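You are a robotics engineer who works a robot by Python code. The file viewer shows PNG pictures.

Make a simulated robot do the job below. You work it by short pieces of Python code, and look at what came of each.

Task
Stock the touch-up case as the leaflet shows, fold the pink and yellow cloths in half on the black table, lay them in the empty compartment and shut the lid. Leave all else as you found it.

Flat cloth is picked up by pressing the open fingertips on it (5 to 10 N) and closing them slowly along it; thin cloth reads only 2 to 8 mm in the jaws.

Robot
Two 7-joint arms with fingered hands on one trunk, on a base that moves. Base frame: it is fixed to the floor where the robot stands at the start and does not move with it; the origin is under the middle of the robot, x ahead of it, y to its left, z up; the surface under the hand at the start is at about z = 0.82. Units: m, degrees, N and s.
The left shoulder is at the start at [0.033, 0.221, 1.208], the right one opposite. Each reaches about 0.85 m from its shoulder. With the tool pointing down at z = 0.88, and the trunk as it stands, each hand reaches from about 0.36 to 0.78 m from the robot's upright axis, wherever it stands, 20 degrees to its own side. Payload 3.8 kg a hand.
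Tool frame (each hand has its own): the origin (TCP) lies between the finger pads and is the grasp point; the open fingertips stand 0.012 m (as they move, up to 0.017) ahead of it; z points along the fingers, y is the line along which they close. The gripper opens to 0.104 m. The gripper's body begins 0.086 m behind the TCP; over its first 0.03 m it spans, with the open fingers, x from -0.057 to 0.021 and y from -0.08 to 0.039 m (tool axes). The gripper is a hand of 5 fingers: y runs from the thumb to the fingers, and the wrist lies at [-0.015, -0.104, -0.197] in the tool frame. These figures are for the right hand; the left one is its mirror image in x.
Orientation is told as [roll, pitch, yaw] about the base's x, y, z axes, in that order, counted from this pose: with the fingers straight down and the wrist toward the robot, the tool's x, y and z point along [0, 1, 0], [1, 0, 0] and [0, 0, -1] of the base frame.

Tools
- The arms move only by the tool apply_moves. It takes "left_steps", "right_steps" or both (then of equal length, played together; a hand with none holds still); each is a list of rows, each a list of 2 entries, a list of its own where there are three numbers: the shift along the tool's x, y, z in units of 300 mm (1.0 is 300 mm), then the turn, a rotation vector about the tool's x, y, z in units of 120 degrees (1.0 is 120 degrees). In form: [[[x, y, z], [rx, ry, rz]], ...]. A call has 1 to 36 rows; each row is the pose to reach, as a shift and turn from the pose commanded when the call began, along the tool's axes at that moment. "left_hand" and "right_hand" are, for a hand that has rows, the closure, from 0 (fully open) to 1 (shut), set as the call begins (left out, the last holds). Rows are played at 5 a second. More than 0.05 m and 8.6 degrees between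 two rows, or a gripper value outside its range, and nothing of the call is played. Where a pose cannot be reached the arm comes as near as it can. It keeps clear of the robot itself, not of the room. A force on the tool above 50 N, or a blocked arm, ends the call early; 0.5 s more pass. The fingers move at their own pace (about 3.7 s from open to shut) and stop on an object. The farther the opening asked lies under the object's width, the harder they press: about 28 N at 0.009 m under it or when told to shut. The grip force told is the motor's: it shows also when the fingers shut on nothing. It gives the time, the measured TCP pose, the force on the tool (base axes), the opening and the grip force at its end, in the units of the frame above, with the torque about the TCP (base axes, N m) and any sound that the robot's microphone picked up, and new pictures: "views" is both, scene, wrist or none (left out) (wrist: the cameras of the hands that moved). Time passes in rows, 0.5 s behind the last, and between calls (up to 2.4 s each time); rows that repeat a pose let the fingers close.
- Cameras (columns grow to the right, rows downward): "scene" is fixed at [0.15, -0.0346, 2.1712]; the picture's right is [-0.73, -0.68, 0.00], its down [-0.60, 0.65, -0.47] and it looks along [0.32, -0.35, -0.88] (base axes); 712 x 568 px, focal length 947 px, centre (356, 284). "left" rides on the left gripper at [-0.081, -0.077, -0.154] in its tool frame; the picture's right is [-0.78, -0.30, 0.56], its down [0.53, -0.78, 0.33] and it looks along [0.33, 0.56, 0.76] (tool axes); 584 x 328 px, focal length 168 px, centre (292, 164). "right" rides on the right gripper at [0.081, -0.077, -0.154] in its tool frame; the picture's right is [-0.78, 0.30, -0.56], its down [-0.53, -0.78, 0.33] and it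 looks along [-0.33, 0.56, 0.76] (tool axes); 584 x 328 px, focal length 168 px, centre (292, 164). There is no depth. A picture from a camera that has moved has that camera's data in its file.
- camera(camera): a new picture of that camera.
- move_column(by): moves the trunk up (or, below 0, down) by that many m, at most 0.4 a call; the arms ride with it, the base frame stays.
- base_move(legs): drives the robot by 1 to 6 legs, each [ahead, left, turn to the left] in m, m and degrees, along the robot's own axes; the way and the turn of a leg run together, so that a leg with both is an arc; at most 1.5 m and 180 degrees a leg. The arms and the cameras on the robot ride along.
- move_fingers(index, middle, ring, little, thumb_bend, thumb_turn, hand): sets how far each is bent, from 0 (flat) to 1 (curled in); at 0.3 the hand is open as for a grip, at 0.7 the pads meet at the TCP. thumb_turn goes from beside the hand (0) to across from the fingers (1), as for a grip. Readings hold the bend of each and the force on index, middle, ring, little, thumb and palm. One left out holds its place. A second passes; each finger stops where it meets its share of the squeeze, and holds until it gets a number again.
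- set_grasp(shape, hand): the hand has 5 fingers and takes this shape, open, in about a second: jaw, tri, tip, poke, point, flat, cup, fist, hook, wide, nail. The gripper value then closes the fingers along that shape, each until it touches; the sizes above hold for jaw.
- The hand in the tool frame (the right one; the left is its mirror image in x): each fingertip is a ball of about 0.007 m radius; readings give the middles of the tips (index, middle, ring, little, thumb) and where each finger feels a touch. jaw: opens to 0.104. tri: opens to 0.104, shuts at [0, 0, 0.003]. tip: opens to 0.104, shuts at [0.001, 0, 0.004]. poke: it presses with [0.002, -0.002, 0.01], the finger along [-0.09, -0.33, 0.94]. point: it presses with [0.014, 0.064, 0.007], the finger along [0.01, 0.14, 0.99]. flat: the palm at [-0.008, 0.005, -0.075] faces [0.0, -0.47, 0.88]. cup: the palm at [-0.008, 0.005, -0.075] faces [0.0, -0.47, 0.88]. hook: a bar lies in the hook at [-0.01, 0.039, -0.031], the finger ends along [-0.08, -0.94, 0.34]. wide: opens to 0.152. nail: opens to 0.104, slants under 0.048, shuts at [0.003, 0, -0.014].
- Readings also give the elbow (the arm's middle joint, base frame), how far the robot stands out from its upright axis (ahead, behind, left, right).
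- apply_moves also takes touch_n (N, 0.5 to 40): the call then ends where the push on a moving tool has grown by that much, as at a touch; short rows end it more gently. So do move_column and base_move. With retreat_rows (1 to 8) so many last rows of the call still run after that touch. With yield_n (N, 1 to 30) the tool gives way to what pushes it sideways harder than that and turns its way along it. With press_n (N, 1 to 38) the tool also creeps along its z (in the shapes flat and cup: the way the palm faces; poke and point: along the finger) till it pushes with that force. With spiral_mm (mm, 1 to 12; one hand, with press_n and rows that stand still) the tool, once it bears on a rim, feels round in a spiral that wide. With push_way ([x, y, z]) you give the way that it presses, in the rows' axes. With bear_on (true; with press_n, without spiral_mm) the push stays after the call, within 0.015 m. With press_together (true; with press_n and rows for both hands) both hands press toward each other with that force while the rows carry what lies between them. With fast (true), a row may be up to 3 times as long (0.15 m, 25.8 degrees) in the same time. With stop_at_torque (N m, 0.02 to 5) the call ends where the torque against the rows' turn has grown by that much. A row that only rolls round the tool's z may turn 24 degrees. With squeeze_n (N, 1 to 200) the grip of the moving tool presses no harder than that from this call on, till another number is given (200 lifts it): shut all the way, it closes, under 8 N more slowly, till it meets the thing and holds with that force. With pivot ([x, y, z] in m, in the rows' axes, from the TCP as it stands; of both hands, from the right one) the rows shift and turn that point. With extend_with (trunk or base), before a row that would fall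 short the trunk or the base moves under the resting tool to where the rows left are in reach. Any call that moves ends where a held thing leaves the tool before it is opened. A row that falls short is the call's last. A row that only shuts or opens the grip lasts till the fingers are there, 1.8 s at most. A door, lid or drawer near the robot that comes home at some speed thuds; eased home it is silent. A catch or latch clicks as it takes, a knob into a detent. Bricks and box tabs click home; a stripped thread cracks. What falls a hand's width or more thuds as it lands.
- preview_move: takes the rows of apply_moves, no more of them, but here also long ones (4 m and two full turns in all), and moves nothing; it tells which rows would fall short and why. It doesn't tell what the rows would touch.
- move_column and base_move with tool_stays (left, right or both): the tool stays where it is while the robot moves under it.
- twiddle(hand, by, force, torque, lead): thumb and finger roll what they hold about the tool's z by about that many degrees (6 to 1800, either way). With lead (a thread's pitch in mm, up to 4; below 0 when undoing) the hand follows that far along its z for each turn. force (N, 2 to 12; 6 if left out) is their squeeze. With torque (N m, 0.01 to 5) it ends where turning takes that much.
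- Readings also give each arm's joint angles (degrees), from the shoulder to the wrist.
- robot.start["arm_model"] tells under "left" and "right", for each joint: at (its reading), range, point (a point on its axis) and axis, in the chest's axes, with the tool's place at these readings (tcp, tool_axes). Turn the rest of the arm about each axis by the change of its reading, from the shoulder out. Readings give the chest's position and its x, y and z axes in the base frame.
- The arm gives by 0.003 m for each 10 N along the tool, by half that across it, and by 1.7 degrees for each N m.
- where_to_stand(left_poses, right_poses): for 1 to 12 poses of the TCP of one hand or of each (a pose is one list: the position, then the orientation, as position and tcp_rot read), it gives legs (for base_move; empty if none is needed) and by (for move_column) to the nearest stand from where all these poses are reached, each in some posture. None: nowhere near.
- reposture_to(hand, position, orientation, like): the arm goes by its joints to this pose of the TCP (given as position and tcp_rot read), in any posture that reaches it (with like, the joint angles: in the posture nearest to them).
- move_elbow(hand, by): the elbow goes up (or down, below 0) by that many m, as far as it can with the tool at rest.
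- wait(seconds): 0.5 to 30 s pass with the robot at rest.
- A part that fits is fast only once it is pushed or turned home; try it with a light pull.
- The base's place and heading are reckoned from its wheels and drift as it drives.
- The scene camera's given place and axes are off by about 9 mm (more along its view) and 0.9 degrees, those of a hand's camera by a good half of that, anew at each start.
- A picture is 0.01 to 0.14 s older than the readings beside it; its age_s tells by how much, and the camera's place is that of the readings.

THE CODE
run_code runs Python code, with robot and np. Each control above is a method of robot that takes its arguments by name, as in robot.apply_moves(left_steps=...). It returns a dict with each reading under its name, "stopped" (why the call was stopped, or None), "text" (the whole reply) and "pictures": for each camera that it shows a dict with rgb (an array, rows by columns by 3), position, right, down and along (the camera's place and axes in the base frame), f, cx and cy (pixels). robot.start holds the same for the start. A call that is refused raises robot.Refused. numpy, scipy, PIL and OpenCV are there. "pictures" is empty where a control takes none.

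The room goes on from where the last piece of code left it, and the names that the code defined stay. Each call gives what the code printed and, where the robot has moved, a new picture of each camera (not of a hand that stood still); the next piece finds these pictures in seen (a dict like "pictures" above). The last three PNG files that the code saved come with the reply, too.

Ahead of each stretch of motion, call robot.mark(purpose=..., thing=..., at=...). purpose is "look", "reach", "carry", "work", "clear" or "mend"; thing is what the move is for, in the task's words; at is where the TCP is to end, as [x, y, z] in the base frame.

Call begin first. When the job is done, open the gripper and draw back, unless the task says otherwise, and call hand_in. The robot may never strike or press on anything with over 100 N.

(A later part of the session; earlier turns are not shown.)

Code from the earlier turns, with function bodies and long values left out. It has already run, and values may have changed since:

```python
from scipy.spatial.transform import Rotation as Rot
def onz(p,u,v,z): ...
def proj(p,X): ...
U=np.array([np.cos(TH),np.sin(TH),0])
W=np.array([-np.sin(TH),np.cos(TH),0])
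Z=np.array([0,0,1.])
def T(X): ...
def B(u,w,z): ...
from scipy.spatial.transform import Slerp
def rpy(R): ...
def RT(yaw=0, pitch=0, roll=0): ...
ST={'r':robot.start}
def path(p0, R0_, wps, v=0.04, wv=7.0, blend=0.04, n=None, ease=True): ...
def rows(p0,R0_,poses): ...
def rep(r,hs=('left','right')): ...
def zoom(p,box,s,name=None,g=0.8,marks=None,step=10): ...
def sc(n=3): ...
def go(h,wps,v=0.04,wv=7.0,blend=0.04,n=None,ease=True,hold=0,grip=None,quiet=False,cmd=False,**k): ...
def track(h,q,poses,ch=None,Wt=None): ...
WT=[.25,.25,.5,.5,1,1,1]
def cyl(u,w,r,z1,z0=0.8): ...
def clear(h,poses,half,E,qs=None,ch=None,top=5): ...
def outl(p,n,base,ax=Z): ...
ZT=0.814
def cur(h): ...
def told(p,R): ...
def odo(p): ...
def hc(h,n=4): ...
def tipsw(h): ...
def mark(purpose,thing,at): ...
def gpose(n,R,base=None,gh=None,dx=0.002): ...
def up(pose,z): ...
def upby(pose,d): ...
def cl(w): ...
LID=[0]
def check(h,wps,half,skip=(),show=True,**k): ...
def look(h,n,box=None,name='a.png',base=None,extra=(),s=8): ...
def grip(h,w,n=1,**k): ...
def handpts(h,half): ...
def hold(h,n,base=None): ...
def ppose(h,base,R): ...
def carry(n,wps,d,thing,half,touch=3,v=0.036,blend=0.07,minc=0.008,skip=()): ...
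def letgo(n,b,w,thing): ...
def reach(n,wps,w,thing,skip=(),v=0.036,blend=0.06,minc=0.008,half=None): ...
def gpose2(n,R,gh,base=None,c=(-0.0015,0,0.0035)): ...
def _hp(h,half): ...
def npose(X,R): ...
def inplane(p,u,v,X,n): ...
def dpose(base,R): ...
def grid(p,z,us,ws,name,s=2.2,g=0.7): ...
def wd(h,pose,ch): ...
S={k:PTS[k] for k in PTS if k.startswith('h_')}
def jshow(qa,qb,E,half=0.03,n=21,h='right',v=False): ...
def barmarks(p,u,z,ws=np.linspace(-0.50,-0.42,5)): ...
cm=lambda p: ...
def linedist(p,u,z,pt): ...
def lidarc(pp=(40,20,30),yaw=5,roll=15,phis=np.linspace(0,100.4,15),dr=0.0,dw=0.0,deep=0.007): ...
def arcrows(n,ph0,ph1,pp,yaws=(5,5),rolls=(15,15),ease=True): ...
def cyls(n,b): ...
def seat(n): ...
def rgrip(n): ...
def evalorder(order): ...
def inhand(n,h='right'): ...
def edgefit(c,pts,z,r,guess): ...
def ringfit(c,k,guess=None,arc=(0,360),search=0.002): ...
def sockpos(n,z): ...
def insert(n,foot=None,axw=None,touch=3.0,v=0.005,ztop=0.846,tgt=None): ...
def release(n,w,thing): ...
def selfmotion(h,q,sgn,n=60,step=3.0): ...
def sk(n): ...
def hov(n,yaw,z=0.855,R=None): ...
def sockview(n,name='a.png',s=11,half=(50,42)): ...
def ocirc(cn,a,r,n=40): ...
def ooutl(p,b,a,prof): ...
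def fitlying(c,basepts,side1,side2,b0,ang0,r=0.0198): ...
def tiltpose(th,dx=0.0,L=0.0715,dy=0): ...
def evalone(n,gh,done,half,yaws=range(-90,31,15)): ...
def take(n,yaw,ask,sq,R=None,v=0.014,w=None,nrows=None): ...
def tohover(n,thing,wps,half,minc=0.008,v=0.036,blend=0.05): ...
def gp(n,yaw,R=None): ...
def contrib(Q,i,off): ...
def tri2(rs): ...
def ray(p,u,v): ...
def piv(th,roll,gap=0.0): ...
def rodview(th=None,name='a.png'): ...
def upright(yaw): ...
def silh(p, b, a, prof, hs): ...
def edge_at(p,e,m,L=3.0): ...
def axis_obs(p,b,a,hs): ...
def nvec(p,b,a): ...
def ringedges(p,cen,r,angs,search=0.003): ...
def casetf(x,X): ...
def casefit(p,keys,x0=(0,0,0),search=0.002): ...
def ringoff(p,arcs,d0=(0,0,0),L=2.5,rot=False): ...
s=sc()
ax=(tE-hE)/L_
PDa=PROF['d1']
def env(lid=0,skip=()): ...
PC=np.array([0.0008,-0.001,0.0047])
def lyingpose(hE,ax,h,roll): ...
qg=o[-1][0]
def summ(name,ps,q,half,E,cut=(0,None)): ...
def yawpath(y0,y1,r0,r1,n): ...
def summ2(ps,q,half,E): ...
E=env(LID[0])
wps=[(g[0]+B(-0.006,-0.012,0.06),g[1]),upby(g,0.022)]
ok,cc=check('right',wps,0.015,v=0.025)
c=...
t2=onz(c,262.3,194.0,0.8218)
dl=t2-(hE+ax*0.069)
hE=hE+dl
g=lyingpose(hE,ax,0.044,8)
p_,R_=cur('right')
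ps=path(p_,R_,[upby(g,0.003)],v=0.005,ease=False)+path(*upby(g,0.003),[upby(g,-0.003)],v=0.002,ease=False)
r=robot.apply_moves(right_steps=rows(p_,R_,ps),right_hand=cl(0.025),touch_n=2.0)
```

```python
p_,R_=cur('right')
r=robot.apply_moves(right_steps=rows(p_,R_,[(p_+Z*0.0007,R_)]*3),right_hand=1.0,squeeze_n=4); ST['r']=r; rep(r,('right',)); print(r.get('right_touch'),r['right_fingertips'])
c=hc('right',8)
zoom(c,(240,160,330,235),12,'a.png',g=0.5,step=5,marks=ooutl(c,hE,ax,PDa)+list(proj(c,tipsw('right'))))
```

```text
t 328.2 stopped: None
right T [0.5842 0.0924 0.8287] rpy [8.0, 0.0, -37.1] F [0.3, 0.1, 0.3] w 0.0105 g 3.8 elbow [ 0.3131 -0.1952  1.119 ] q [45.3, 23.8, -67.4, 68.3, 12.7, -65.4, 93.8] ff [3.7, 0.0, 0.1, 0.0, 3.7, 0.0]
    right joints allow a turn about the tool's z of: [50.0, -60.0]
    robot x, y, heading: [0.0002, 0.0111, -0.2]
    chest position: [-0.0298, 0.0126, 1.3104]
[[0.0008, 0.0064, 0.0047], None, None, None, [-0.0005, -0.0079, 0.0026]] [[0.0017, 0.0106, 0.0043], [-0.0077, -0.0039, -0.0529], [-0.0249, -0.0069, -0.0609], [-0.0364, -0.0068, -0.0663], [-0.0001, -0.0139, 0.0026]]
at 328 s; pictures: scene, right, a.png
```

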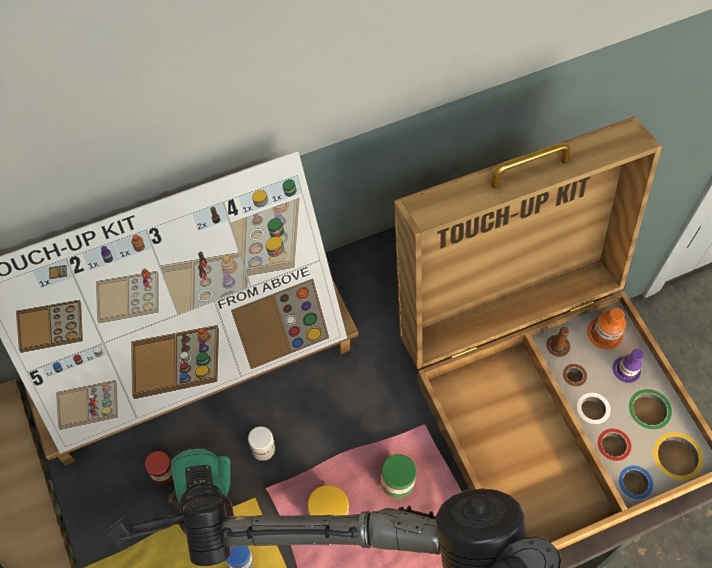

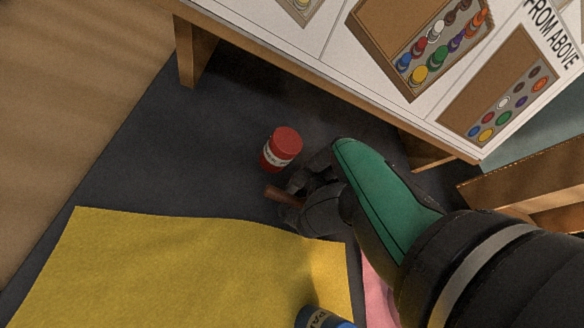

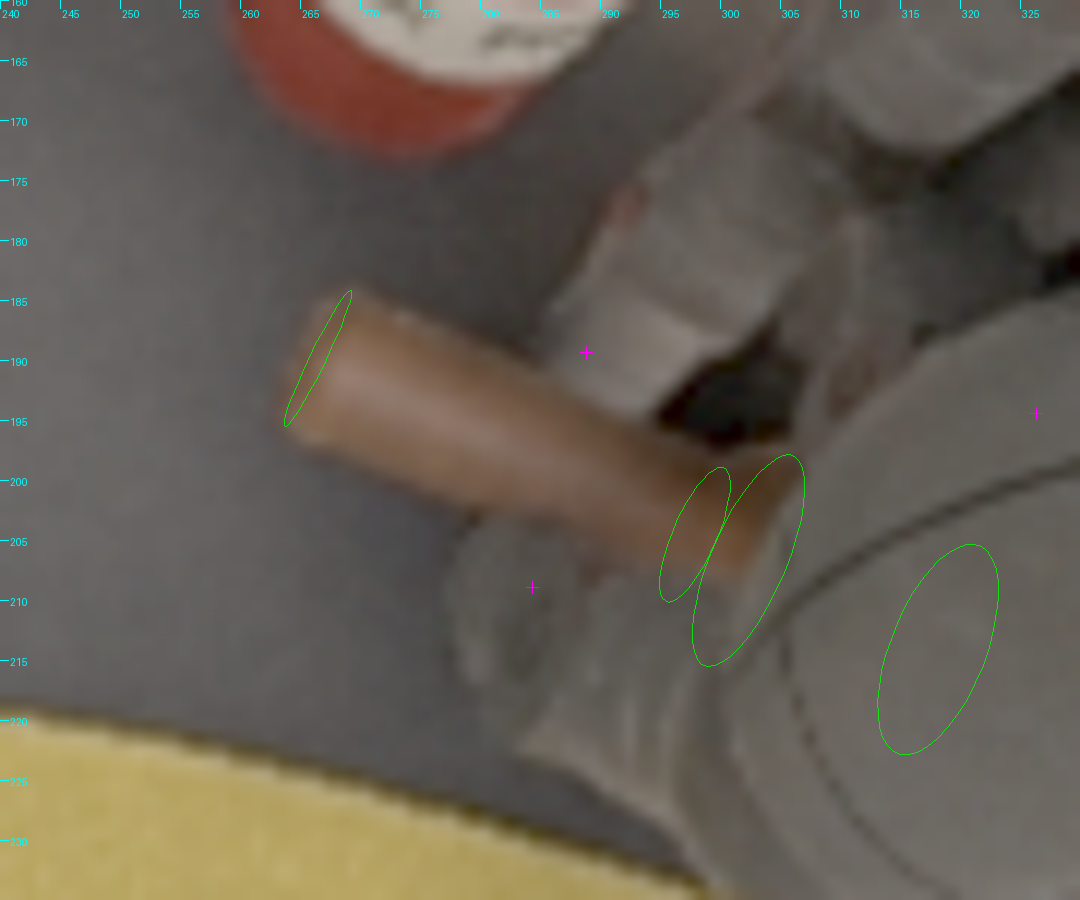

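```python
p_,R_=cur('right'); bH=R_.T@(hE+Z*0.001-p_); aH=R_.T@ax; z0=p_[2]
R1=RT(76,0,8); P1=B(0.596,-0.128,z0); Rs=yawpath(-14,76,8,8,3)
wps=[(p_+B(-0.006,-0.012,0.066),R_),(B(0.575,-0.01,0.897),Rs[0]),(B(0.585,-0.10,0.893),RT(62,0,8)),(P1+Z*0.04,R1),(P1+Z*0.006,R1)]
ok,cc=check('right',wps,0.008,skip=('table',),v=0.022,wv=6.5,blend=0.03)
ps=path(p_,R_,wps,v=0.022,wv=6.5,blend=0.03)
for pp,RR in ps: print(T(pp),T(pp+RR@bH))
```

```text
21 rows ['every row is in reach'] [('lidL', (0.002, 20, 44)), ('red', (0.014, 0, 3)), ('leaflet', (0.015, 19, 38)), ('shelf', (0.017, 20, 38))] q [ 46.  46. -58.  46. 112. -59. -75.] minmarg 41.0 q6 74.0
[0.5839 0.0876 0.8362] [0.5724 0.0467 0.8345]
[0.5824 0.0845 0.8532] [0.5708 0.0436 0.8515]
[0.5806 0.0804 0.8728] [0.569  0.0395 0.8711]
[0.5791 0.0721 0.8863] [0.5676 0.0312 0.8846]
[0.578  0.0586 0.8939] [0.571  0.0167 0.8922]
[0.5771 0.0407 0.8957] [ 0.5747 -0.0017  0.894 ]
[0.5764 0.0227 0.8961] [ 0.5786 -0.0198  0.8944]
[0.5759 0.0075 0.8964] [ 0.5828 -0.0344  0.8947]
[ 0.5761 -0.0071  0.8965] [ 0.5874 -0.048   0.8948]
[ 0.5767 -0.0217  0.8963] [ 0.5925 -0.0612  0.8946]
[ 0.5779 -0.0363  0.8958] [ 0.5979 -0.0738  0.8941]
[ 0.5793 -0.0491  0.8953] [ 0.6033 -0.0842  0.8936]
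[ 0.5807 -0.0613  0.8947] [ 0.6083 -0.0936  0.893 ]
[ 0.5822 -0.0747  0.8941] [ 0.6132 -0.1038  0.8924]
[ 0.5843 -0.0896  0.892 ] [ 0.6183 -0.1151  0.8903]
[ 0.5868 -0.1019  0.8882] [ 0.6234 -0.1236  0.8865]
[ 0.5897 -0.1117  0.8827] [ 0.6283 -0.1293  0.881 ]
[ 0.5939 -0.1226  0.871 ] [ 0.6342 -0.1358  0.8693]
[ 0.5959 -0.1279  0.8551] [ 0.6368 -0.1393  0.8534]
[ 0.596  -0.128   0.8405] [ 0.6369 -0.1395  0.8388]
[ 0.596  -0.128   0.8347] [ 0.6369 -0.1395  0.833 ]
at 328 s; pictures: scene
```

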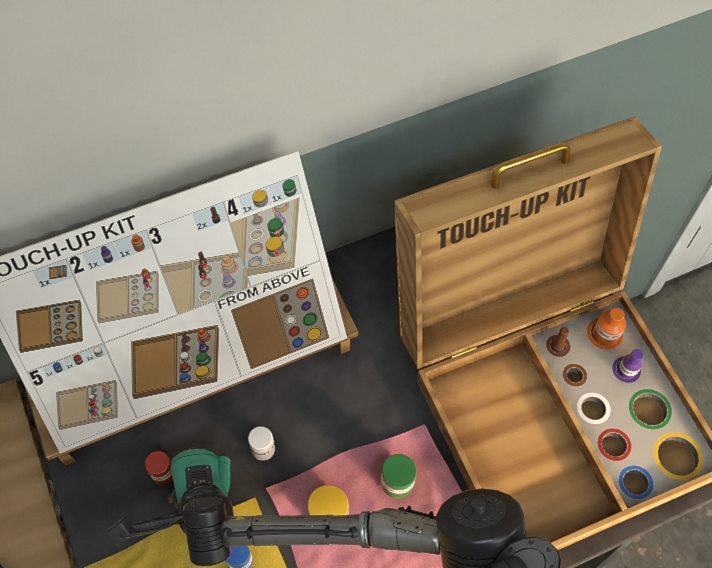

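```python
for (u_,w_,yw,ro) in ((0.594,-0.115,72,3),(0.594,-0.12,72,2),(0.594,-0.115,75,2),(0.594,-0.11,74,4)):
    R1=RT(yw,0,ro); P1=B(u_,w_,z0)
    wps=[(p_+B(-0.006,-0.012,0.066),R_),(B(0.572,-0.01,0.897),RT(16,0,6)),(B(0.583,-0.09,0.893),RT(58,0,ro)),(P1+Z*0.04,R1),(P1+Z*0.006,R1)]
    print(u_,w_,yw,ro); ok,cc=check('right',wps,0.015,skip=('table','red'),v=0.022,wv=6.5,blend=0.03)
    R2=RT(yw-180,0,23); P2=P1+R1@np.array([0.009,0,0])+R1@PC-R2@PC; print('    ',clear('right',[(P2,R2)],0.016,E,top=4))
```

```text
0.594 -0.115 72 3
20 rows ['every row is in reach'] [('white', (0.019, 19, 3)), ('leaflet', (0.022, 18, 38)), ('shelf', (0.024, 19, 38)), ('lidL', (0.032, 19, 44))] q [ 43.  51. -60.  59. 109. -48. -66.] minmarg 42.0 q6 73.0
     [('table', (0.003, 0, 24)), ('yellow', (0.004, 0, 38)), ('white', (0.028, 0, 27)), ('green', (0.042, 0, 38))]
0.594 -0.12 72 2
20 rows ['every row is in reach'] [('white', (0.019, 11, 0)), ('leaflet', (0.023, 18, 38)), ('shelf', (0.025, 18, 38)), ('lidL', (0.032, 19, 44))] q [ 42.  53. -60.  60. 109. -46. -66.] minmarg 42.0 q6 73.0
     [('table', (0.003, 0, 24)), ('yellow', (0.006, 0, 38)), ('white', (0.032, 0, 27)), ('green', (0.037, 0, 38))]
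0.594 -0.115 75 2
21 rows ['every row is in reach'] [('white', (0.018, 19, 3)), ('leaflet', (0.024, 19, 38)), ('shelf', (0.026, 20, 38)), ('lidL', (0.031, 20, 44))] q [ 43.  51. -60.  58. 109. -49. -69.] minmarg 41.0 q6 74.0
     [('table', (0.003, 0, 24)), ('yellow', (0.006, 0, 38)), ('white', (0.03, 0, 26)), ('green', (0.038, 0, 38))]
0.594 -0.11 74 4
21 rows ['every row is in reach'] [('white', (0.014, 20, 3)), ('leaflet', (0.021, 19, 38)), ('shelf', (0.023, 19, 38)), ('lidL', (0.031, 20, 44))] q [ 43.  50. -60.  56. 109. -50. -68.] minmarg 41.0 q6 74.0
     [('table', (0.003, 0, 24)), ('yellow', (0.003, 0, 38)), ('white', (0.025, 0, 26)), ('green', (0.044, 0, 38))]
at 328 s; pictures: scene
```

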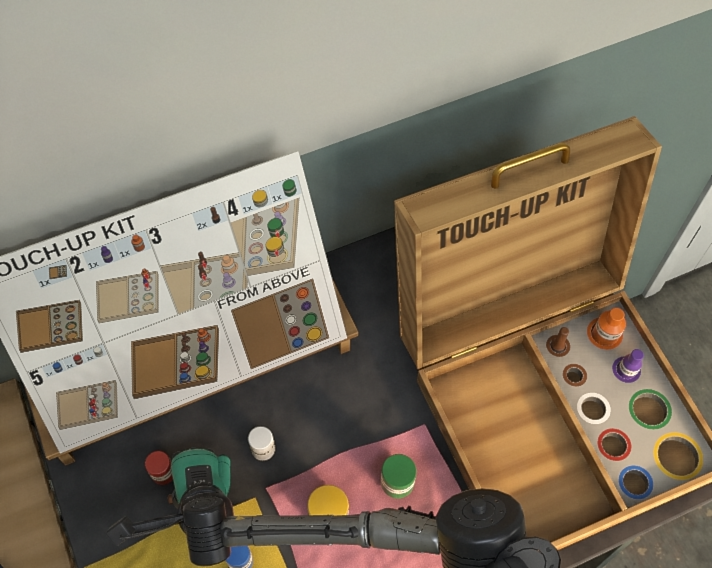

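```python
best=None; qn=np.array([43,51,-60,58,109,-49,-69.])
for u_ in (0.596,0.60,0.604):
  for w_ in (-0.12,-0.127,-0.134):
    for yw in (73,77):
      for ro in (0,2):
        R1=RT(yw,0,ro); P1=B(u_,w_,z0); R2=RT(yw-180,0,23); P2=P1+R1@np.array([0.009,0,0])+R1@PC-R2@PC
        E2={k:v for k,v in E.items() if k!='table'}
        m=min(clear('right',[(P1,R1),(P1+Z*0.03,R1)],0.015,E2,top=1)[0][1][0],clear('right',[(P2,R2)],0.016,E2,top=1)[0][1][0])
        if best is None or m>best[0]: best=(m,u_,w_,yw,ro)
print(best); _,u_,w_,yw,ro=best
R1=RT(yw,0,ro); P1=B(u_,w_,z0)
wps=[(p_+B(-0.006,-0.012,0.066),R_),(B(0.572,-0.01,0.897),RT(16,0,6)),(B(0.587,-0.10,0.893),RT(60,0,ro)),(P1+Z*0.04,R1),(P1+Z*0.009,R1)]
ok,cc=check('right',wps,0.008,skip=('table','red'),v=0.022,wv=6.5,blend=0.03)
if ok and cc[0][1][0]>0.012:
    mark('mend','second brown dauber',P1)
    r=go('right',wps,v=0.022,wv=6.5,blend=0.03); print(r.get('right_touch'))
    if not r['stopped']:
        r=go('right',[(P1-Z*0.001,R1)],v=0.002,ease=False,touch_n=1.5); print(r.get('right_touch'))
    c=hc('right',6); p_,R_=cur('right')
    zoom(c,(240,160,330,235),12,'a.png',g=0.5,step=5,marks=ooutl(c,p_+R_@bH,R_@aH,PDa))
```

```text
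(0.019, 0.596, -0.134, 77, 0)
21 rows ['every row is in reach'] [('lidL', (0.02, 20, 44)), ('white', (0.02, 11, 0)), ('leaflet', (0.025, 20, 38)), ('shelf', (0.026, 20, 38))] q [ 42.  53. -60.  59. 111. -49. -74.] minmarg 41.0 q6 74.0
t 332.8 stopped: None
right T [ 0.595  -0.13    0.8374] rpy [-0.2, 0.0, 54.0] F [0.2, -0.4, 0.5] w 0.0112 g 4.2 elbow [ 0.307  -0.3368  1.179 ] q [44.5, 54.2, -64.6, 59.5, 113.9, -47.4, -74.3] ff [3.4, 0.1, 0.0, 0.0, 3.5, 0.1]
    right joints allow a turn about the tool's z of: [20.0, -30.0]
    robot x, y, heading: [0.0002, 0.0111, -0.2]
    chest position: [-0.0297, 0.0125, 1.3106]
[[0.0005, 0.0055, 0.0048], None, None, None, [0.0013, -0.0085, 0.0022]]
t 334.3 stopped: None
right T [ 0.5961 -0.1303  0.8283] rpy [0.2, 0.0, 54.0] F [0.5, -0.5, 0.9] w 0.0112 g 3.7 elbow [ 0.3093 -0.3293  1.174 ] q [44.2, 52.3, -64.1, 56.2, 114.5, -48.1, -76.3] ff [3.6, 0.1, 0.0, 0.0, 3.5, 0.0]
    right joints allow a turn about the tool's z of: [20.0, -30.0]
    robot x, y, heading: [0.0002, 0.0111, -0.2]
    chest position: [-0.0298, 0.0125, 1.3106]
[[0.0002, 0.0066, 0.0032], None, None, None, [0.0014, -0.0079, 0.0025]]
at 334 s; pictures: scene, right, a.png
```

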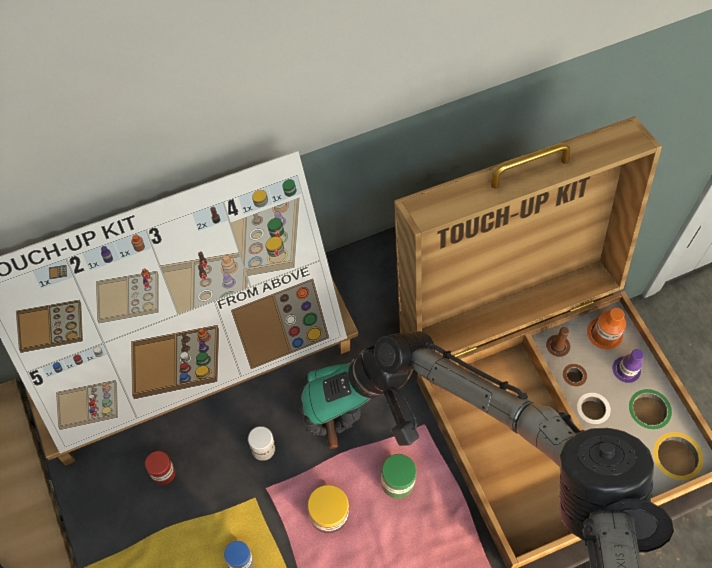

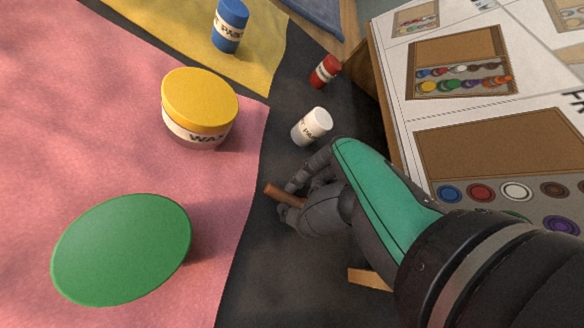

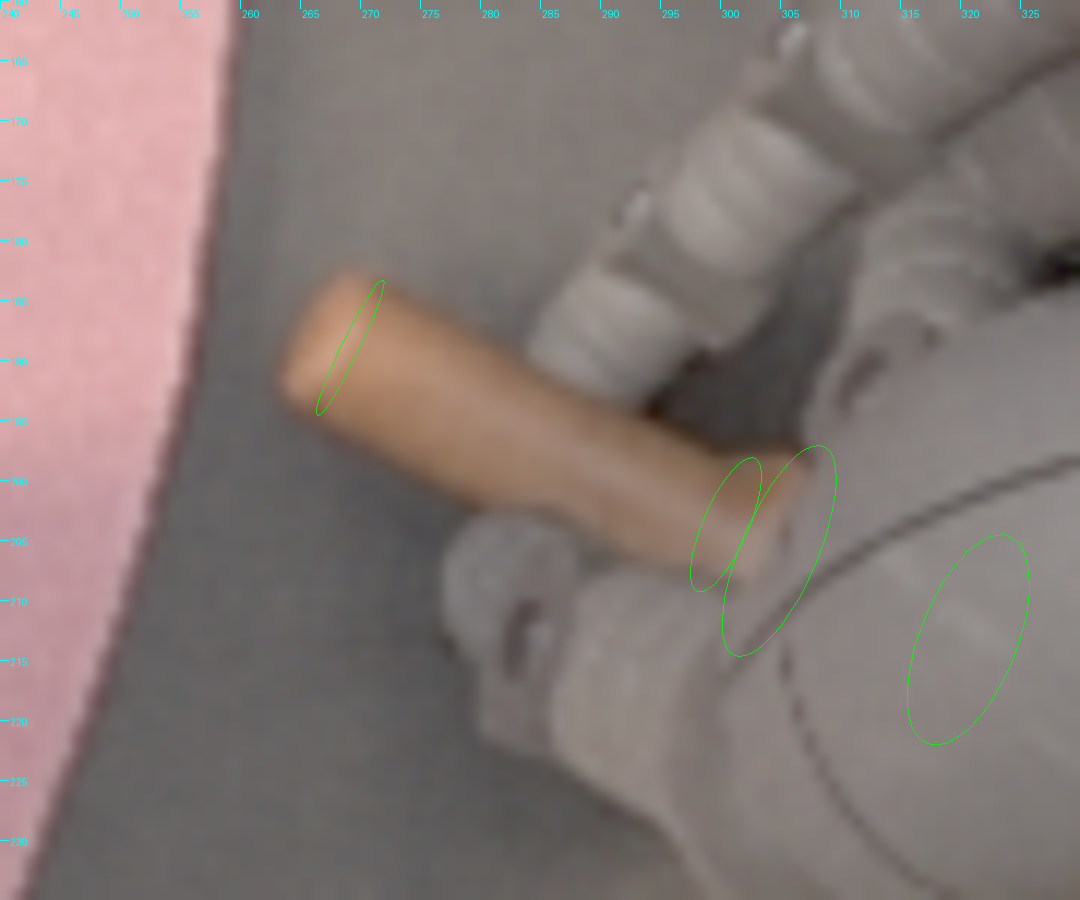

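```python
r=grip('right',0.030)
p_,R_=cur('right'); hE=p_+R_@bH; ax=R_@aH; ax[2]=-0.064; ax/=np.linalg.norm(ax); hE[2]=0.827
c=hc('right',6); s=sc()
zoom(c,(240,160,330,235),12,'a.png',g=0.5,step=5,marks=ooutl(c,hE,ax,PDa))
def lyingpose2(hE,ax,h,roll):  # head on the tool's +x side
    yaw=(np.degrees(np.arctan2(-ax@W,-ax@U))-90); R=RT(yaw,0,roll); return (hE+ax*h-R@PC,R),yaw
g,yw2=lyingpose2(hE,ax,0.053,23); print(T(g[0]),yw2)
wps=[(p_+B(-0.004,0.004,0.045),RT(72,0,0)),(p_+B(-0.01,0.0,0.06),RT(17,0,6)),(g[0]+B(-0.003,0,0.06),RT(-43,0,14)),(g[0]+Z*0.05,RT(yw2+6,0,22)),upby(g,0.022)]
ok,cc=check('right',wps,0.016,v=0.022,wv=8,blend=0.03)
```

```text
t 336.0 None w 0.0313 g 0.0 ff [0.0, 0.1, 0.0, 0.0, 0.1, 0.0] F [0.2, -0.3, 0.4] [[-0.0003, 0.0225, 0.0038], [-0.0085, -0.0028, -0.0482], [-0.0252, -0.007, -0.0549], [-0.0363, -0.0078, -0.0622], [-0.0006, -0.0228, 0.0026]]
[ 0.5832 -0.1329  0.8276] -102.92700516683932
27 rows ['right hand would fall short: row 27 (row 27: the arm is stretched; short by 0.003 m and 112.0 degrees; another posture of the arm reaches the last pose; with extend_with the robot looks for a place from which the rows are in reach)'] [('table', (0.01, 0, 24)), ('lidL', (0.022, 0, 44)), ('leaflet', (0.025, 0, 38)), ('yellow', (0.025, 26, 19))] q [  43.   34.  -63.   69.   22. -103.  165.] minmarg 7.0 q6 103.0
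at 336 s; pictures: scene, right, a.png
```

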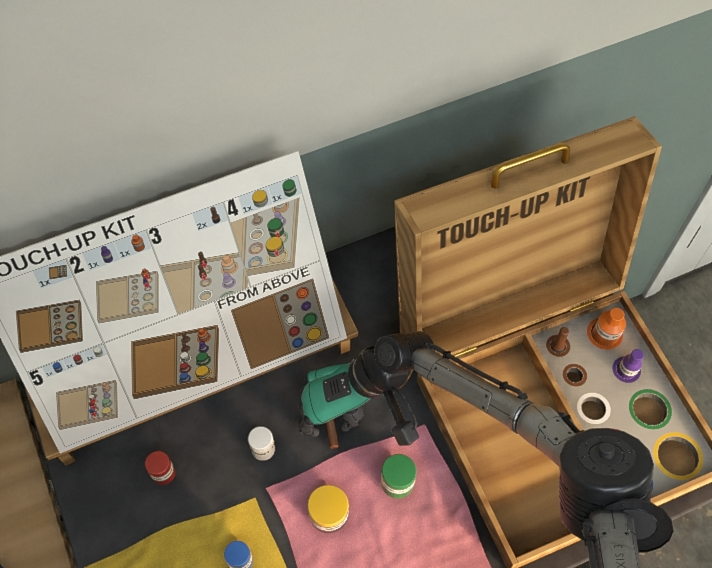

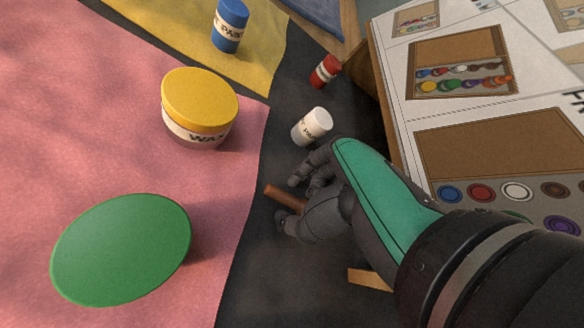

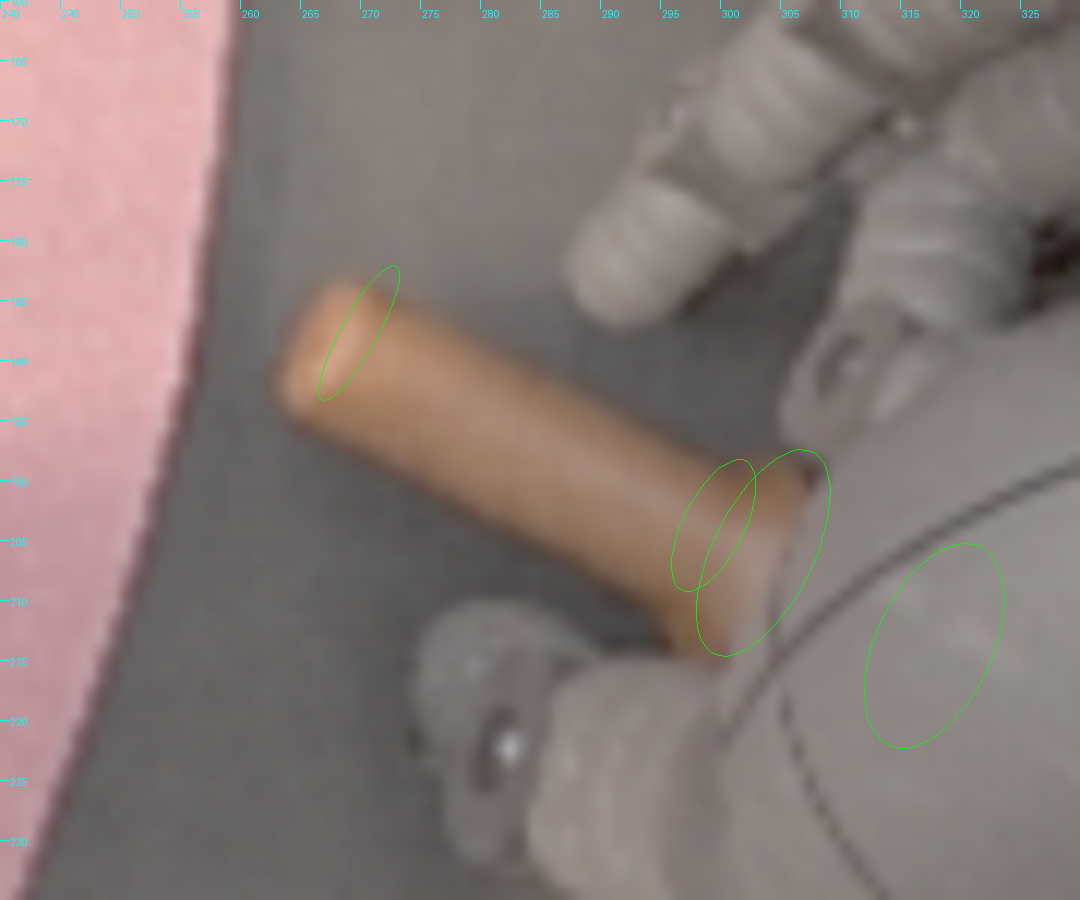

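```python
def rows(p0,R0_,poses):
    out=[]; prev_=np.zeros(3)
    for p,R in poses:
        v=np.degrees(Rot.from_matrix(R0_.T@R).as_rotvec()); n=np.linalg.norm(v)
        if n>1e-6:
            v2=v*(1-360/n)
            if np.linalg.norm(v2-prev_)<np.linalg.norm(v-prev_): v=v2
        prev_=v; out.append([(R0_.T@(p-p0)/0.3).tolist(),(v/120).tolist()])
    return out
hE=hE+ax*0.003
g,yw2=lyingpose2(hE,ax,0.053,23)
wps=[(p_+B(-0.004,0.004,0.045),RT(72,0,0)),(p_+B(-0.01,0.0,0.06),RT(17,0,6)),(g[0]+B(-0.003,0,0.06),RT(-43,0,14)),(g[0]+Z*0.05,RT(yw2+6,0,22)),upby(g,0.022)]
ok,cc=check('right',wps,0.016,v=0.022,wv=7.5,blend=0.03)
rw=np.array(rows(p_,R_,path(p_,R_,wps,v=0.022,wv=7.5,blend=0.03))); print((np.linalg.norm(np.diff(rw[:,1],axis=0),axis=1)*120).round(1))
```

```text
29 rows ['every row is in reach'] [('table', (0.01, 0, 24)), ('lidL', (0.021, 0, 44)), ('yellow', (0.022, 28, 19)), ('leaflet', (0.025, 0, 38))] q [  43.   34.  -63.   70.   22. -103.  166.] minmarg 6.0 q6 104.0
[1.9 2.5 7.2 7.2 7.2 7.2 7.2 7.2 7.2 7.2 7.2 7.2 7.2 7.2 7.2 7.2 7.2 7.2
 7.2 7.3 7.3 7.3 7.3 7.3 7.3 6.5 3.5 1.3]
at 336 s; pictures: scene
```

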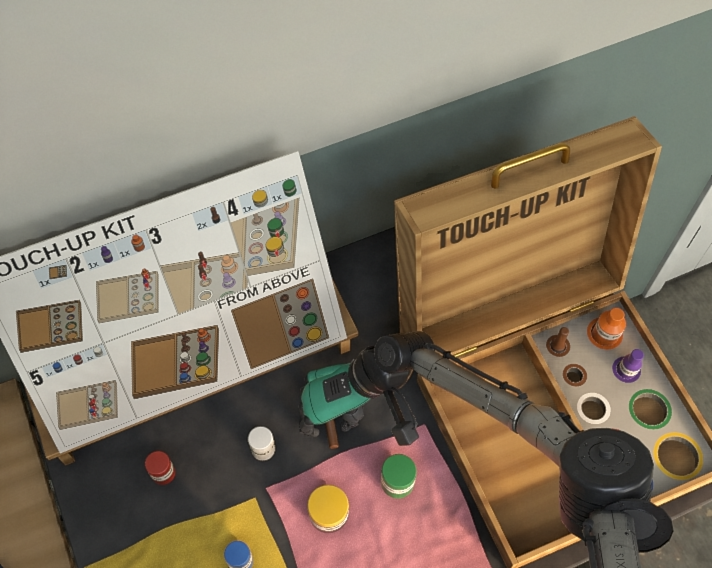

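```python
mark('mend','second brown dauber',g[0])
r=go('right',wps,v=0.022,wv=7.5,blend=0.03)
c=hc('right',8); s=sc()
zoom(c,(215,150,330,240),10,'a.png',g=0.5,step=5,marks=ooutl(c,hE,ax,PDa)+list(proj(c,tipsw('right'))))
uv=proj(s,hE+ax*0.03).astype(int); zoom(s,(uv[0]-45,uv[1]-40,uv[0]+45,uv[1]+40),10,'b.png',step=10,g=0.6,marks=ooutl(s,hE,ax,PDa))
```

```text
t 342.2 stopped: None
right T [ 0.5797 -0.1287  0.8491] rpy [23.1, -0.3, -125.9] F [-0.6, -0.2, 0.4] w 0.0307 g 0.0 elbow [ 0.3024 -0.2413  1.1129] q [38.8, 31.4, -54.7, 69.9, 15.2, -104.5, 162.1] ff [0.1, 0.0, 0.0, 0.1, 0.1, 0.0]
    right joints allow a turn about the tool's z of: [80.0, -360.0]
    robot x, y, heading: [0.0002, 0.0111, -0.2]
    chest position: [-0.0297, 0.0126, 1.3103]
at 342 s; pictures: scene, right, a.png, b.png
```

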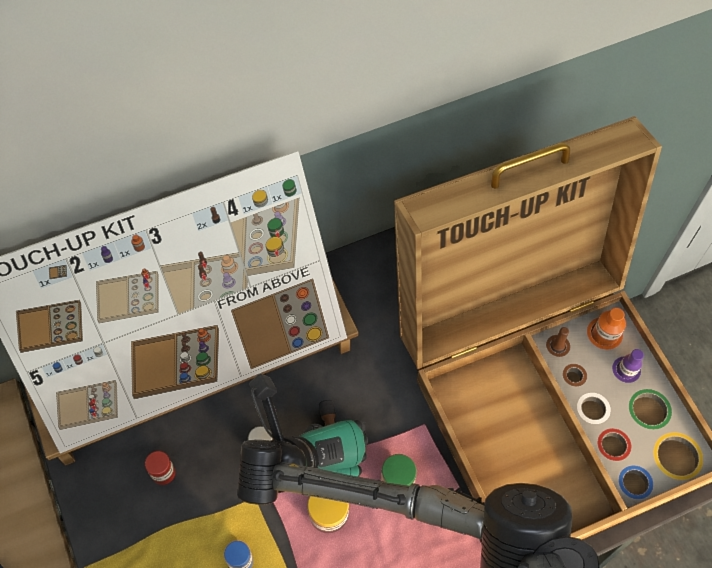

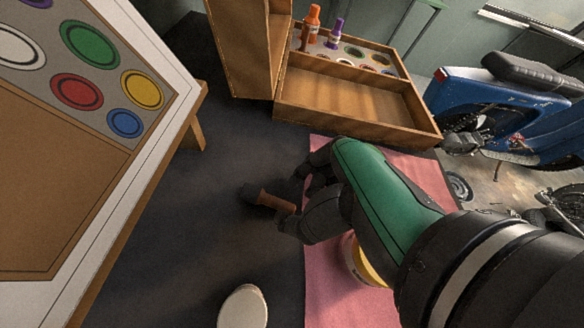

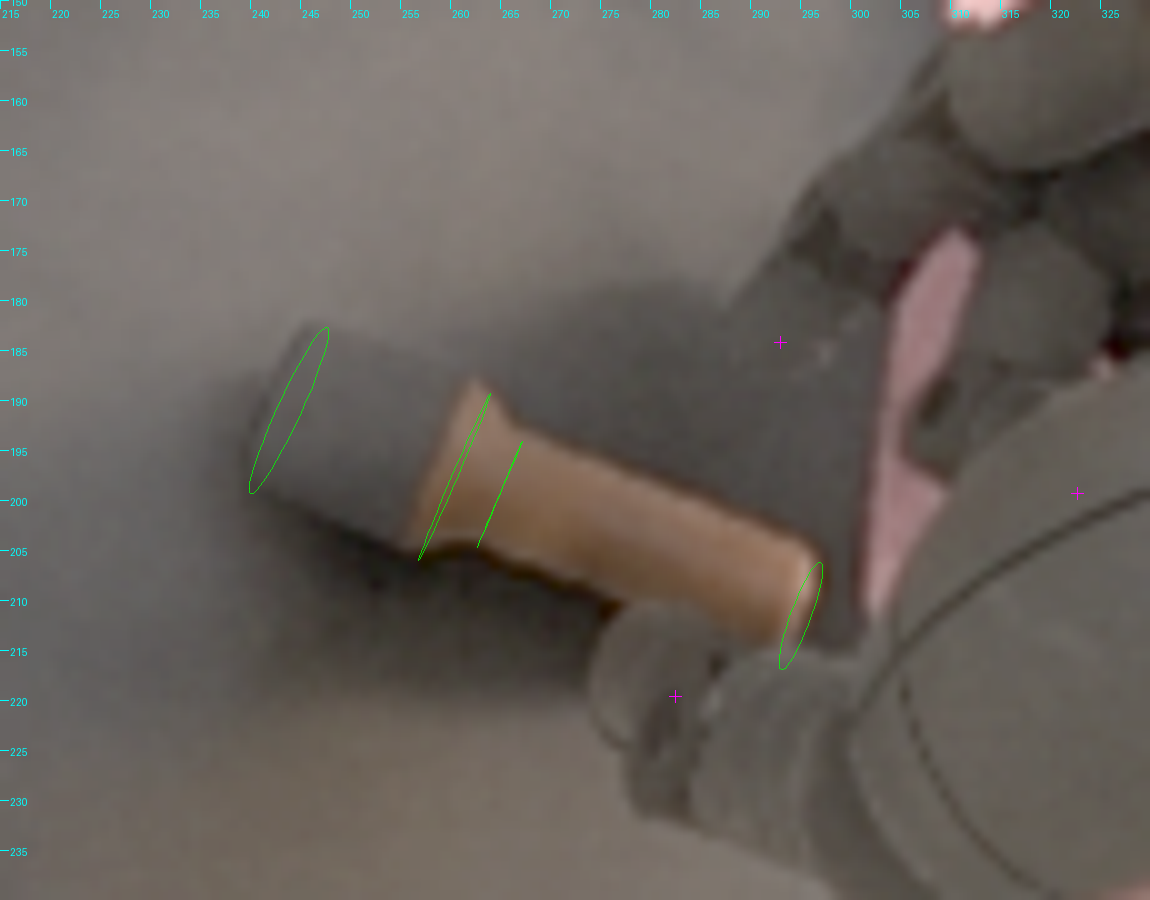

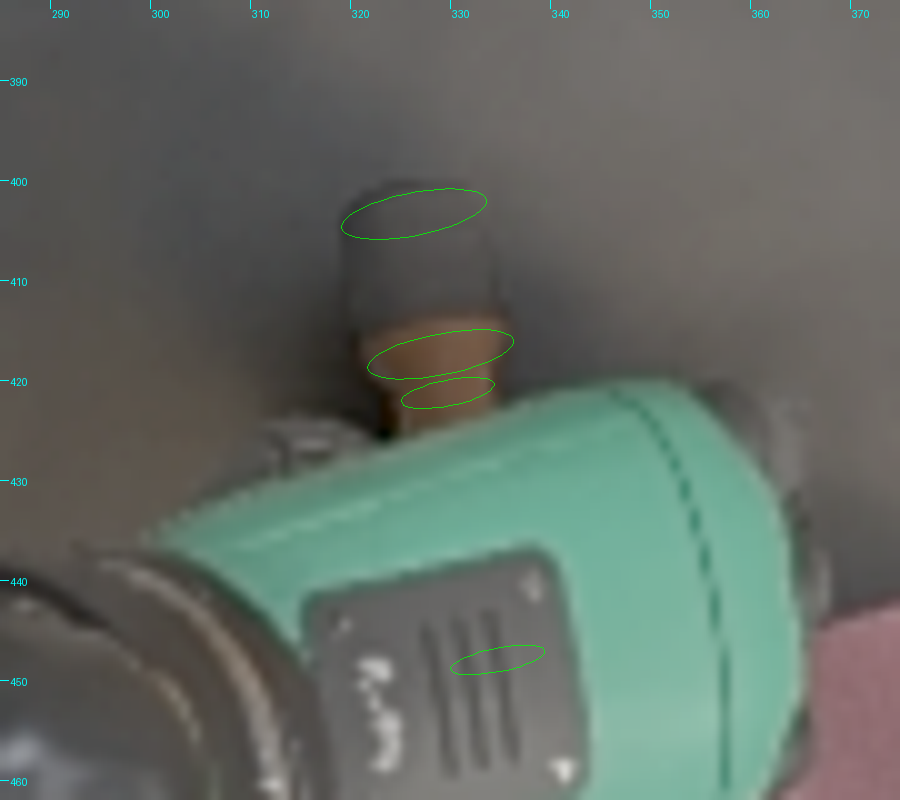

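```python
j_=onz(c,258.9,196.4,0.8258); t2=onz(c,295.0,210.2,0.8228); ax=(t2-j_); print(np.linalg.norm(ax)); ax/=np.linalg.norm(ax); hE=j_-ax*0.022
g,yw2=lyingpose2(hE,ax,0.053,23); print(T(g[0]),yw2)
p_,R_=cur('right'); g=(g[0],RT(yw2,0,23))
ps=path(p_,R_,[upby(g,0.003)],v=0.005,ease=False)+path(*upby(g,0.003),[upby(g,-0.004)],v=0.002,ease=False)
pv=robot.preview_move(right_steps=rows(p_,R_,ps))['text'].split('\n')[0]; print(pv,clear('right',[g],0.015,E,top=3))
if 'every row' in pv:
    r=robot.apply_moves(right_steps=rows(p_,R_,ps),right_hand=cl(0.026),touch_n=2.0); ST['r']=r; rep(r,('right',)); print(r.get('right_touch'),r['right_fingertips'])
    c=hc('right',8); zoom(c,(225,150,330,240),10,'a.png',g=0.5,step=5,marks=ooutl(c,hE,ax,PDa)+list(proj(c,tipsw('right'))))
```

```text
0.04878227814395737
[ 0.5825 -0.1339  0.8279] -101.9176201381635
every row is in reach [('table', (0.002, 0, 24)), ('green', (0.017, 0, 38)), ('yellow', (0.019, 0, 39))]
t 344.3 stopped: stopped in row 8 (right hand): the force on the tool changed by as much as was asked; the commanded pose now lies on the row's line, as far along as the tool got
right T [ 0.5822 -0.1296  0.8282] rpy [22.7, 0.2, -125.0] F [-0.5, 0.3, 1.8] w 0.027 g 0.1 elbow [ 0.2994 -0.2347  1.109 ] q [38.3, 29.9, -54.9, 65.8, 14.5, -100.4, 161.4] ff [0.0, 0.0, 0.0, 0.0, 1.1, 0.1]
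    right joints allow a turn about the tool's z of: [80.0, -360.0]
    robot x, y, heading: [0.0002, 0.0111, -0.2]
    chest position: [-0.0298, 0.0127, 1.3103]
    stopped in row 8 (right hand): the force on the tool changed by as much as was asked; the commanded pose now lies on the row's line, as far along as the tool got
[None, None, None, None, [-0.0054, -0.0223, 0.0109]] [[0.0015, 0.0201, 0.0037], [-0.0084, -0.0041, -0.0466], [-0.0253, -0.0073, -0.0556], [-0.0367, -0.0072, -0.0629], [-0.0002, -0.0207, 0.0035]]
at 344 s; pictures: scene, right, a.png
```

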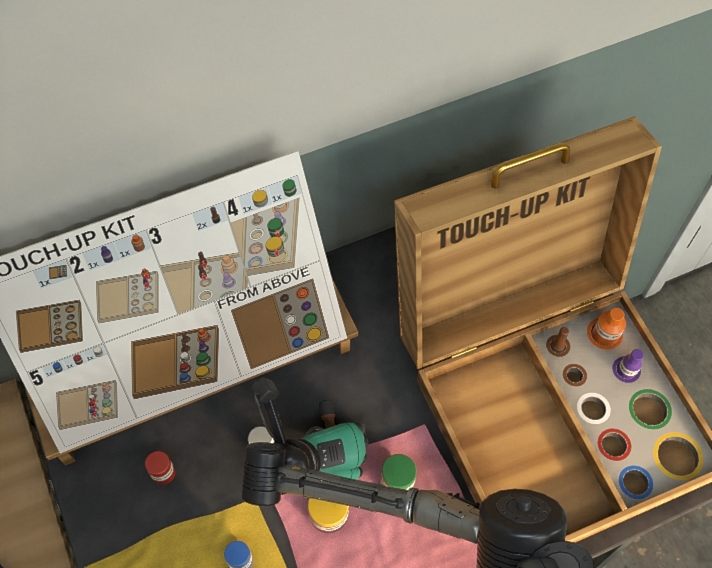

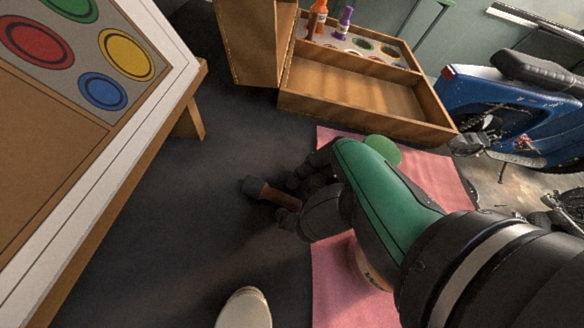

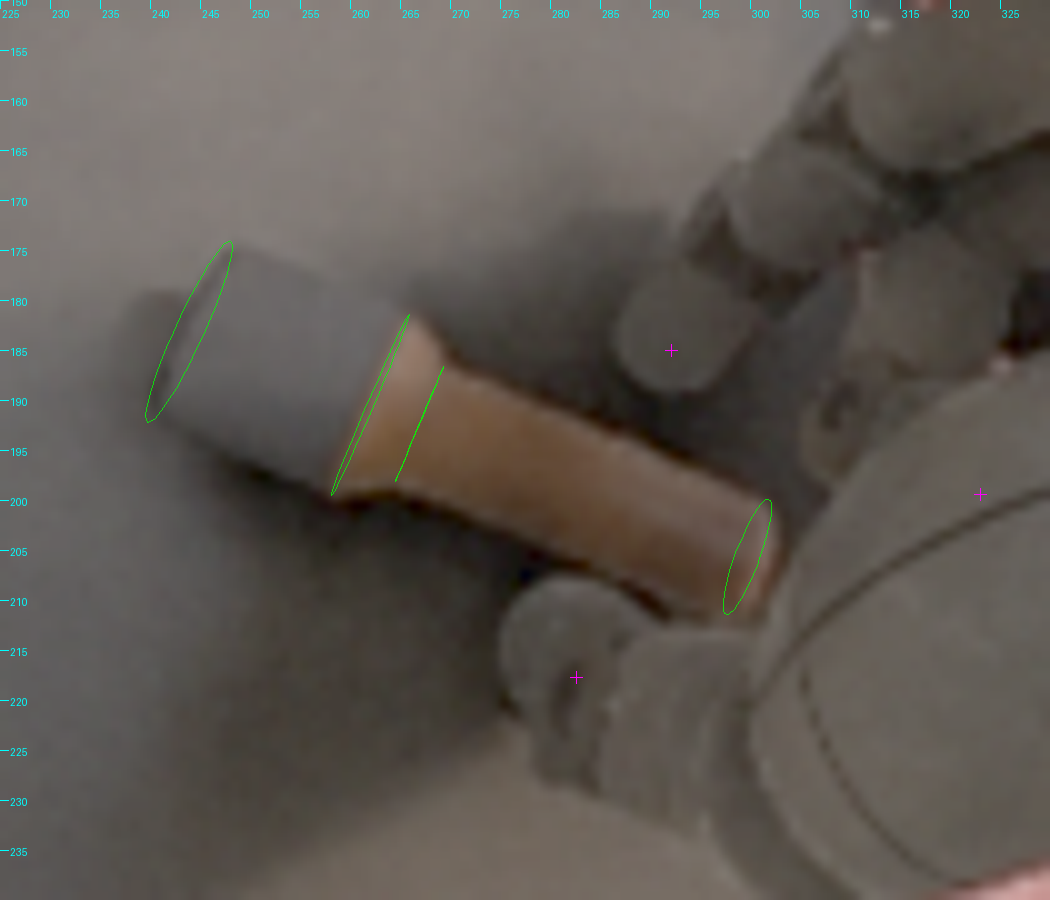

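```python
p_,R_=cur('right')
r=robot.apply_moves(right_steps=rows(p_,R_,[(p_+Z*0.0005,R_)]*3),right_hand=1.0,squeeze_n=4.5); ST['r']=r; rep(r,('right',)); print(r.get('right_touch'),r['right_fingertips'])
c=hc('right',8); p_,R_=cur('right')
zoom(c,(225,150,330,240),10,'a.png',g=0.5,step=5,marks=ooutl(c,hE,ax,PDa)+list(proj(c,tipsw('right'))))
bH=R_.T@(hE+Z*0.001-p_); aH=R_.T@ax; print(bH.round(4),aH.round(3),(bH+aH*0.053).round(4))
R=upright(23); P=S['h_b2']*[1,1,0]+B(-0.0008,0.0008,0.864)-R@bH; print(rpy(R),T(P))
sl=Slerp([0,1],Rot.from_matrix([R_,R]))
wps=[(p_+B(-0.006,0,0.075),sl(0.04).as_matrix()),(B(0.525,-0.25,0.935),sl(0.42).as_matrix()),(B(0.50,-0.36,0.93),sl(0.75).as_matrix()),(B(0.507,-0.44,0.923),sl(0.95).as_matrix()),(P,R)]
ok,cc=check('right',wps,0.008,skip=('table',),v=0.02,wv=5.5)
ps=path(p_,R_,wps,v=0.02,wv=5.5); o=track('right',ST['r']['right_joint angles'],ps,Wt=WT)
for (pp,RR),(q,e) in zip(ps,o): print(T(pp),T(pp+RR@bH),q.round(0),round(e,4))
```

```text
t 346.1 stopped: None
right T [ 0.5822 -0.1305  0.8288] rpy [22.7, 0.2, -125.1] F [-0.5, -0.2, 1.0] w 0.0099 g 4.9 elbow [ 0.299  -0.236   1.1091] q [38.2, 30.1, -54.8, 66.1, 14.5, -100.6, 161.4] ff [4.4, 0.0, 0.0, 0.0, 4.3, 0.0]
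    right joints allow a turn about the tool's z of: [80.0, -360.0]
    robot x, y, heading: [0.0002, 0.0111, -0.2]
    chest position: [-0.0298, 0.0126, 1.3103]
[[-0.0007, 0.0078, 0.0053], None, None, None, [0.0012, -0.0058, 0.0044]] [[0.0006, 0.013, 0.0039], [-0.0091, -0.0031, -0.0547], [-0.0247, -0.0057, -0.0627], [-0.0359, -0.0066, -0.0683], [-0.0002, -0.0105, 0.0036]]
[ 0.0508 -0.0012  0.022 ] [-0.945  0.003 -0.328] [ 0.0007 -0.001   0.0046]
[-7.08251481e+01 -1.94333137e-01  3.09549055e-03] [ 0.5196 -0.4978  0.9192]
33 rows ['every row is in reach'] [('green', (0.02, 0, 38)), ('yellow', (0.021, 0, 18)), ('cL', (0.025, 28, 48)), ('d1_cap', (0.033, 32, 0))] q [  51.   90. -111.  100.  -26.  -67.   71.] minmarg 0.0 q6 115.0
[ 0.582  -0.134   0.8359] [ 0.6364 -0.1441  0.835 ] [  38.   31.  -55.   67.   15. -102.  161.] 0.0001
[ 0.5807 -0.134   0.8518] [ 0.6353 -0.1434  0.8505] [  38.   32.  -54.   71.   15. -105.  159.] 0.0
[ 0.5792 -0.1341  0.87  ] [ 0.6339 -0.1426  0.8682] [  39.   33.  -54.   74.   15. -108.  158.] 0.0
[ 0.5773 -0.1362  0.8832] [ 0.6321 -0.1438  0.8809] [  39.   34.  -53.   77.   15. -110.  156.] 0.0003
[ 0.5743 -0.1411  0.8943] [ 0.6292 -0.1471  0.8908] [  39.   36.  -53.   79.   14. -112.  153.] 0.0003
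[ 0.5703 -0.1488  0.9031] [ 0.6253 -0.1518  0.8974] [  39.   37.  -54.   81.   14. -114.  148.] 0.0
[ 0.5654 -0.1594  0.9097] [ 0.6201 -0.1594  0.9016] [  42.   41.  -60.   83.   18. -115.  147.] 0.0002
[ 0.5597 -0.172   0.914 ] [ 0.6139 -0.1693  0.9033] [  46.   44.  -67.   86.   21. -115.  145.] 0.0
[ 0.5546 -0.1835  0.9171] [ 0.608  -0.1782  0.9037] [  49.   47.  -72.   88.   23. -115.  143.] 0.0
[ 0.5495 -0.1949  0.9202] [ 0.6019 -0.1873  0.904 ] [  51.   49.  -77.   90.   24. -115.  140.] 0.0
[ 0.5444 -0.2063  0.9233] [ 0.5955 -0.1966  0.9042] [  53.   51.  -82.   92.   25. -115.  137.] 0.0
[ 0.5393 -0.2178  0.9263] [ 0.5888 -0.2062  0.9044] [  55.   53.  -85.   94.   24. -115.  134.] 0.0
[ 0.5346 -0.2293  0.9289] [ 0.5822 -0.2161  0.9041] [  55.   55.  -87.   97.   22. -115.  129.] 0.0
[ 0.5301 -0.2411  0.9309] [ 0.5758 -0.2265  0.9032] [  55.   57.  -88.   98.   20. -115.  125.] 0.0
[ 0.526  -0.253   0.9324] [ 0.5695 -0.2373  0.9018] [  55.   59.  -90.  100.   18. -114.  121.] 0.0
[ 0.5223 -0.2651  0.9332] [ 0.5633 -0.2487  0.8998] [  55.   61.  -91.  102.   16. -113.  116.] 0.0
[ 0.519  -0.2773  0.9335] [ 0.5574 -0.2605  0.8974] [  55.   63.  -93.  104.   13. -112.  112.] 0.0
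[ 0.516  -0.2898  0.9332] [ 0.5517 -0.2728  0.8944] [  55.   65.  -94.  105.   11. -111.  108.] 0.0
[ 0.5131 -0.3022  0.9326] [ 0.546  -0.2854  0.8914] [  54.   66.  -96.  106.    8. -109.  104.] 0.0
[ 0.5103 -0.3147  0.9321] [ 0.5402 -0.2984  0.8884] [  54.   68.  -98.  107.    5. -107.  100.] 0.0
[ 0.5074 -0.3277  0.9315] [ 0.5343 -0.3122  0.8856] [  54.   71.  -99.  108.    2. -105.   96.] 0.0
[ 0.5051 -0.3413  0.9307] [ 0.529  -0.3268  0.8829] [  54.   73. -101.  109.   -0. -103.   93.] 0.0
[ 0.5035 -0.3549  0.9299] [ 0.5243 -0.3418  0.8803] [  53.   75. -102.  110.   -3. -100.   89.] 0.0
[ 0.5027 -0.3685  0.929 ] [ 0.5205 -0.3571  0.8778] [  53.   77. -104.  110.   -6.  -97.   86.] 0.0
[ 0.5025 -0.3822  0.928 ] [ 0.5173 -0.3727  0.8755] [  53.   79. -105.  110.   -9.  -94.   82.] 0.0
[ 0.5032 -0.3959  0.9269] [ 0.5151 -0.3885  0.8733] [  52.   81. -106.  110.  -12.  -91.   79.] 0.0
[ 0.5047 -0.4131  0.9254] [ 0.5138 -0.4081  0.871 ] [  52.   83. -108.  109.  -15.  -86.   76.] 0.0
[ 0.5068 -0.4307  0.9239] [ 0.5131 -0.4282  0.869 ] [  52.   86. -109.  108.  -18.  -82.   73.] 0.0
[ 0.5092 -0.447   0.9226] [ 0.513  -0.4473  0.8674] [  51.   87. -110.  106.  -21.  -77.   71.] 0.0
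[ 0.5119 -0.4621  0.9216] [ 0.5146 -0.4636  0.8663] [  51.   89. -110.  105.  -22.  -74.   71.] 0.0
[ 0.5154 -0.4788  0.9205] [ 0.5171 -0.4816  0.8652] [  51.   90. -111.  103.  -24.  -71.   71.] 0.0
[ 0.5184 -0.4926  0.9195] [ 0.5194 -0.4964  0.8643] [  51.   90. -111.  101.  -26.  -68.   71.] 0.0
[ 0.5196 -0.4978  0.9192] [ 0.5202 -0.5019  0.864 ] [  51.   90. -111.  100.  -26.  -67.   71.] 0.0001
at 346 s; pictures: scene, right, a.png
```

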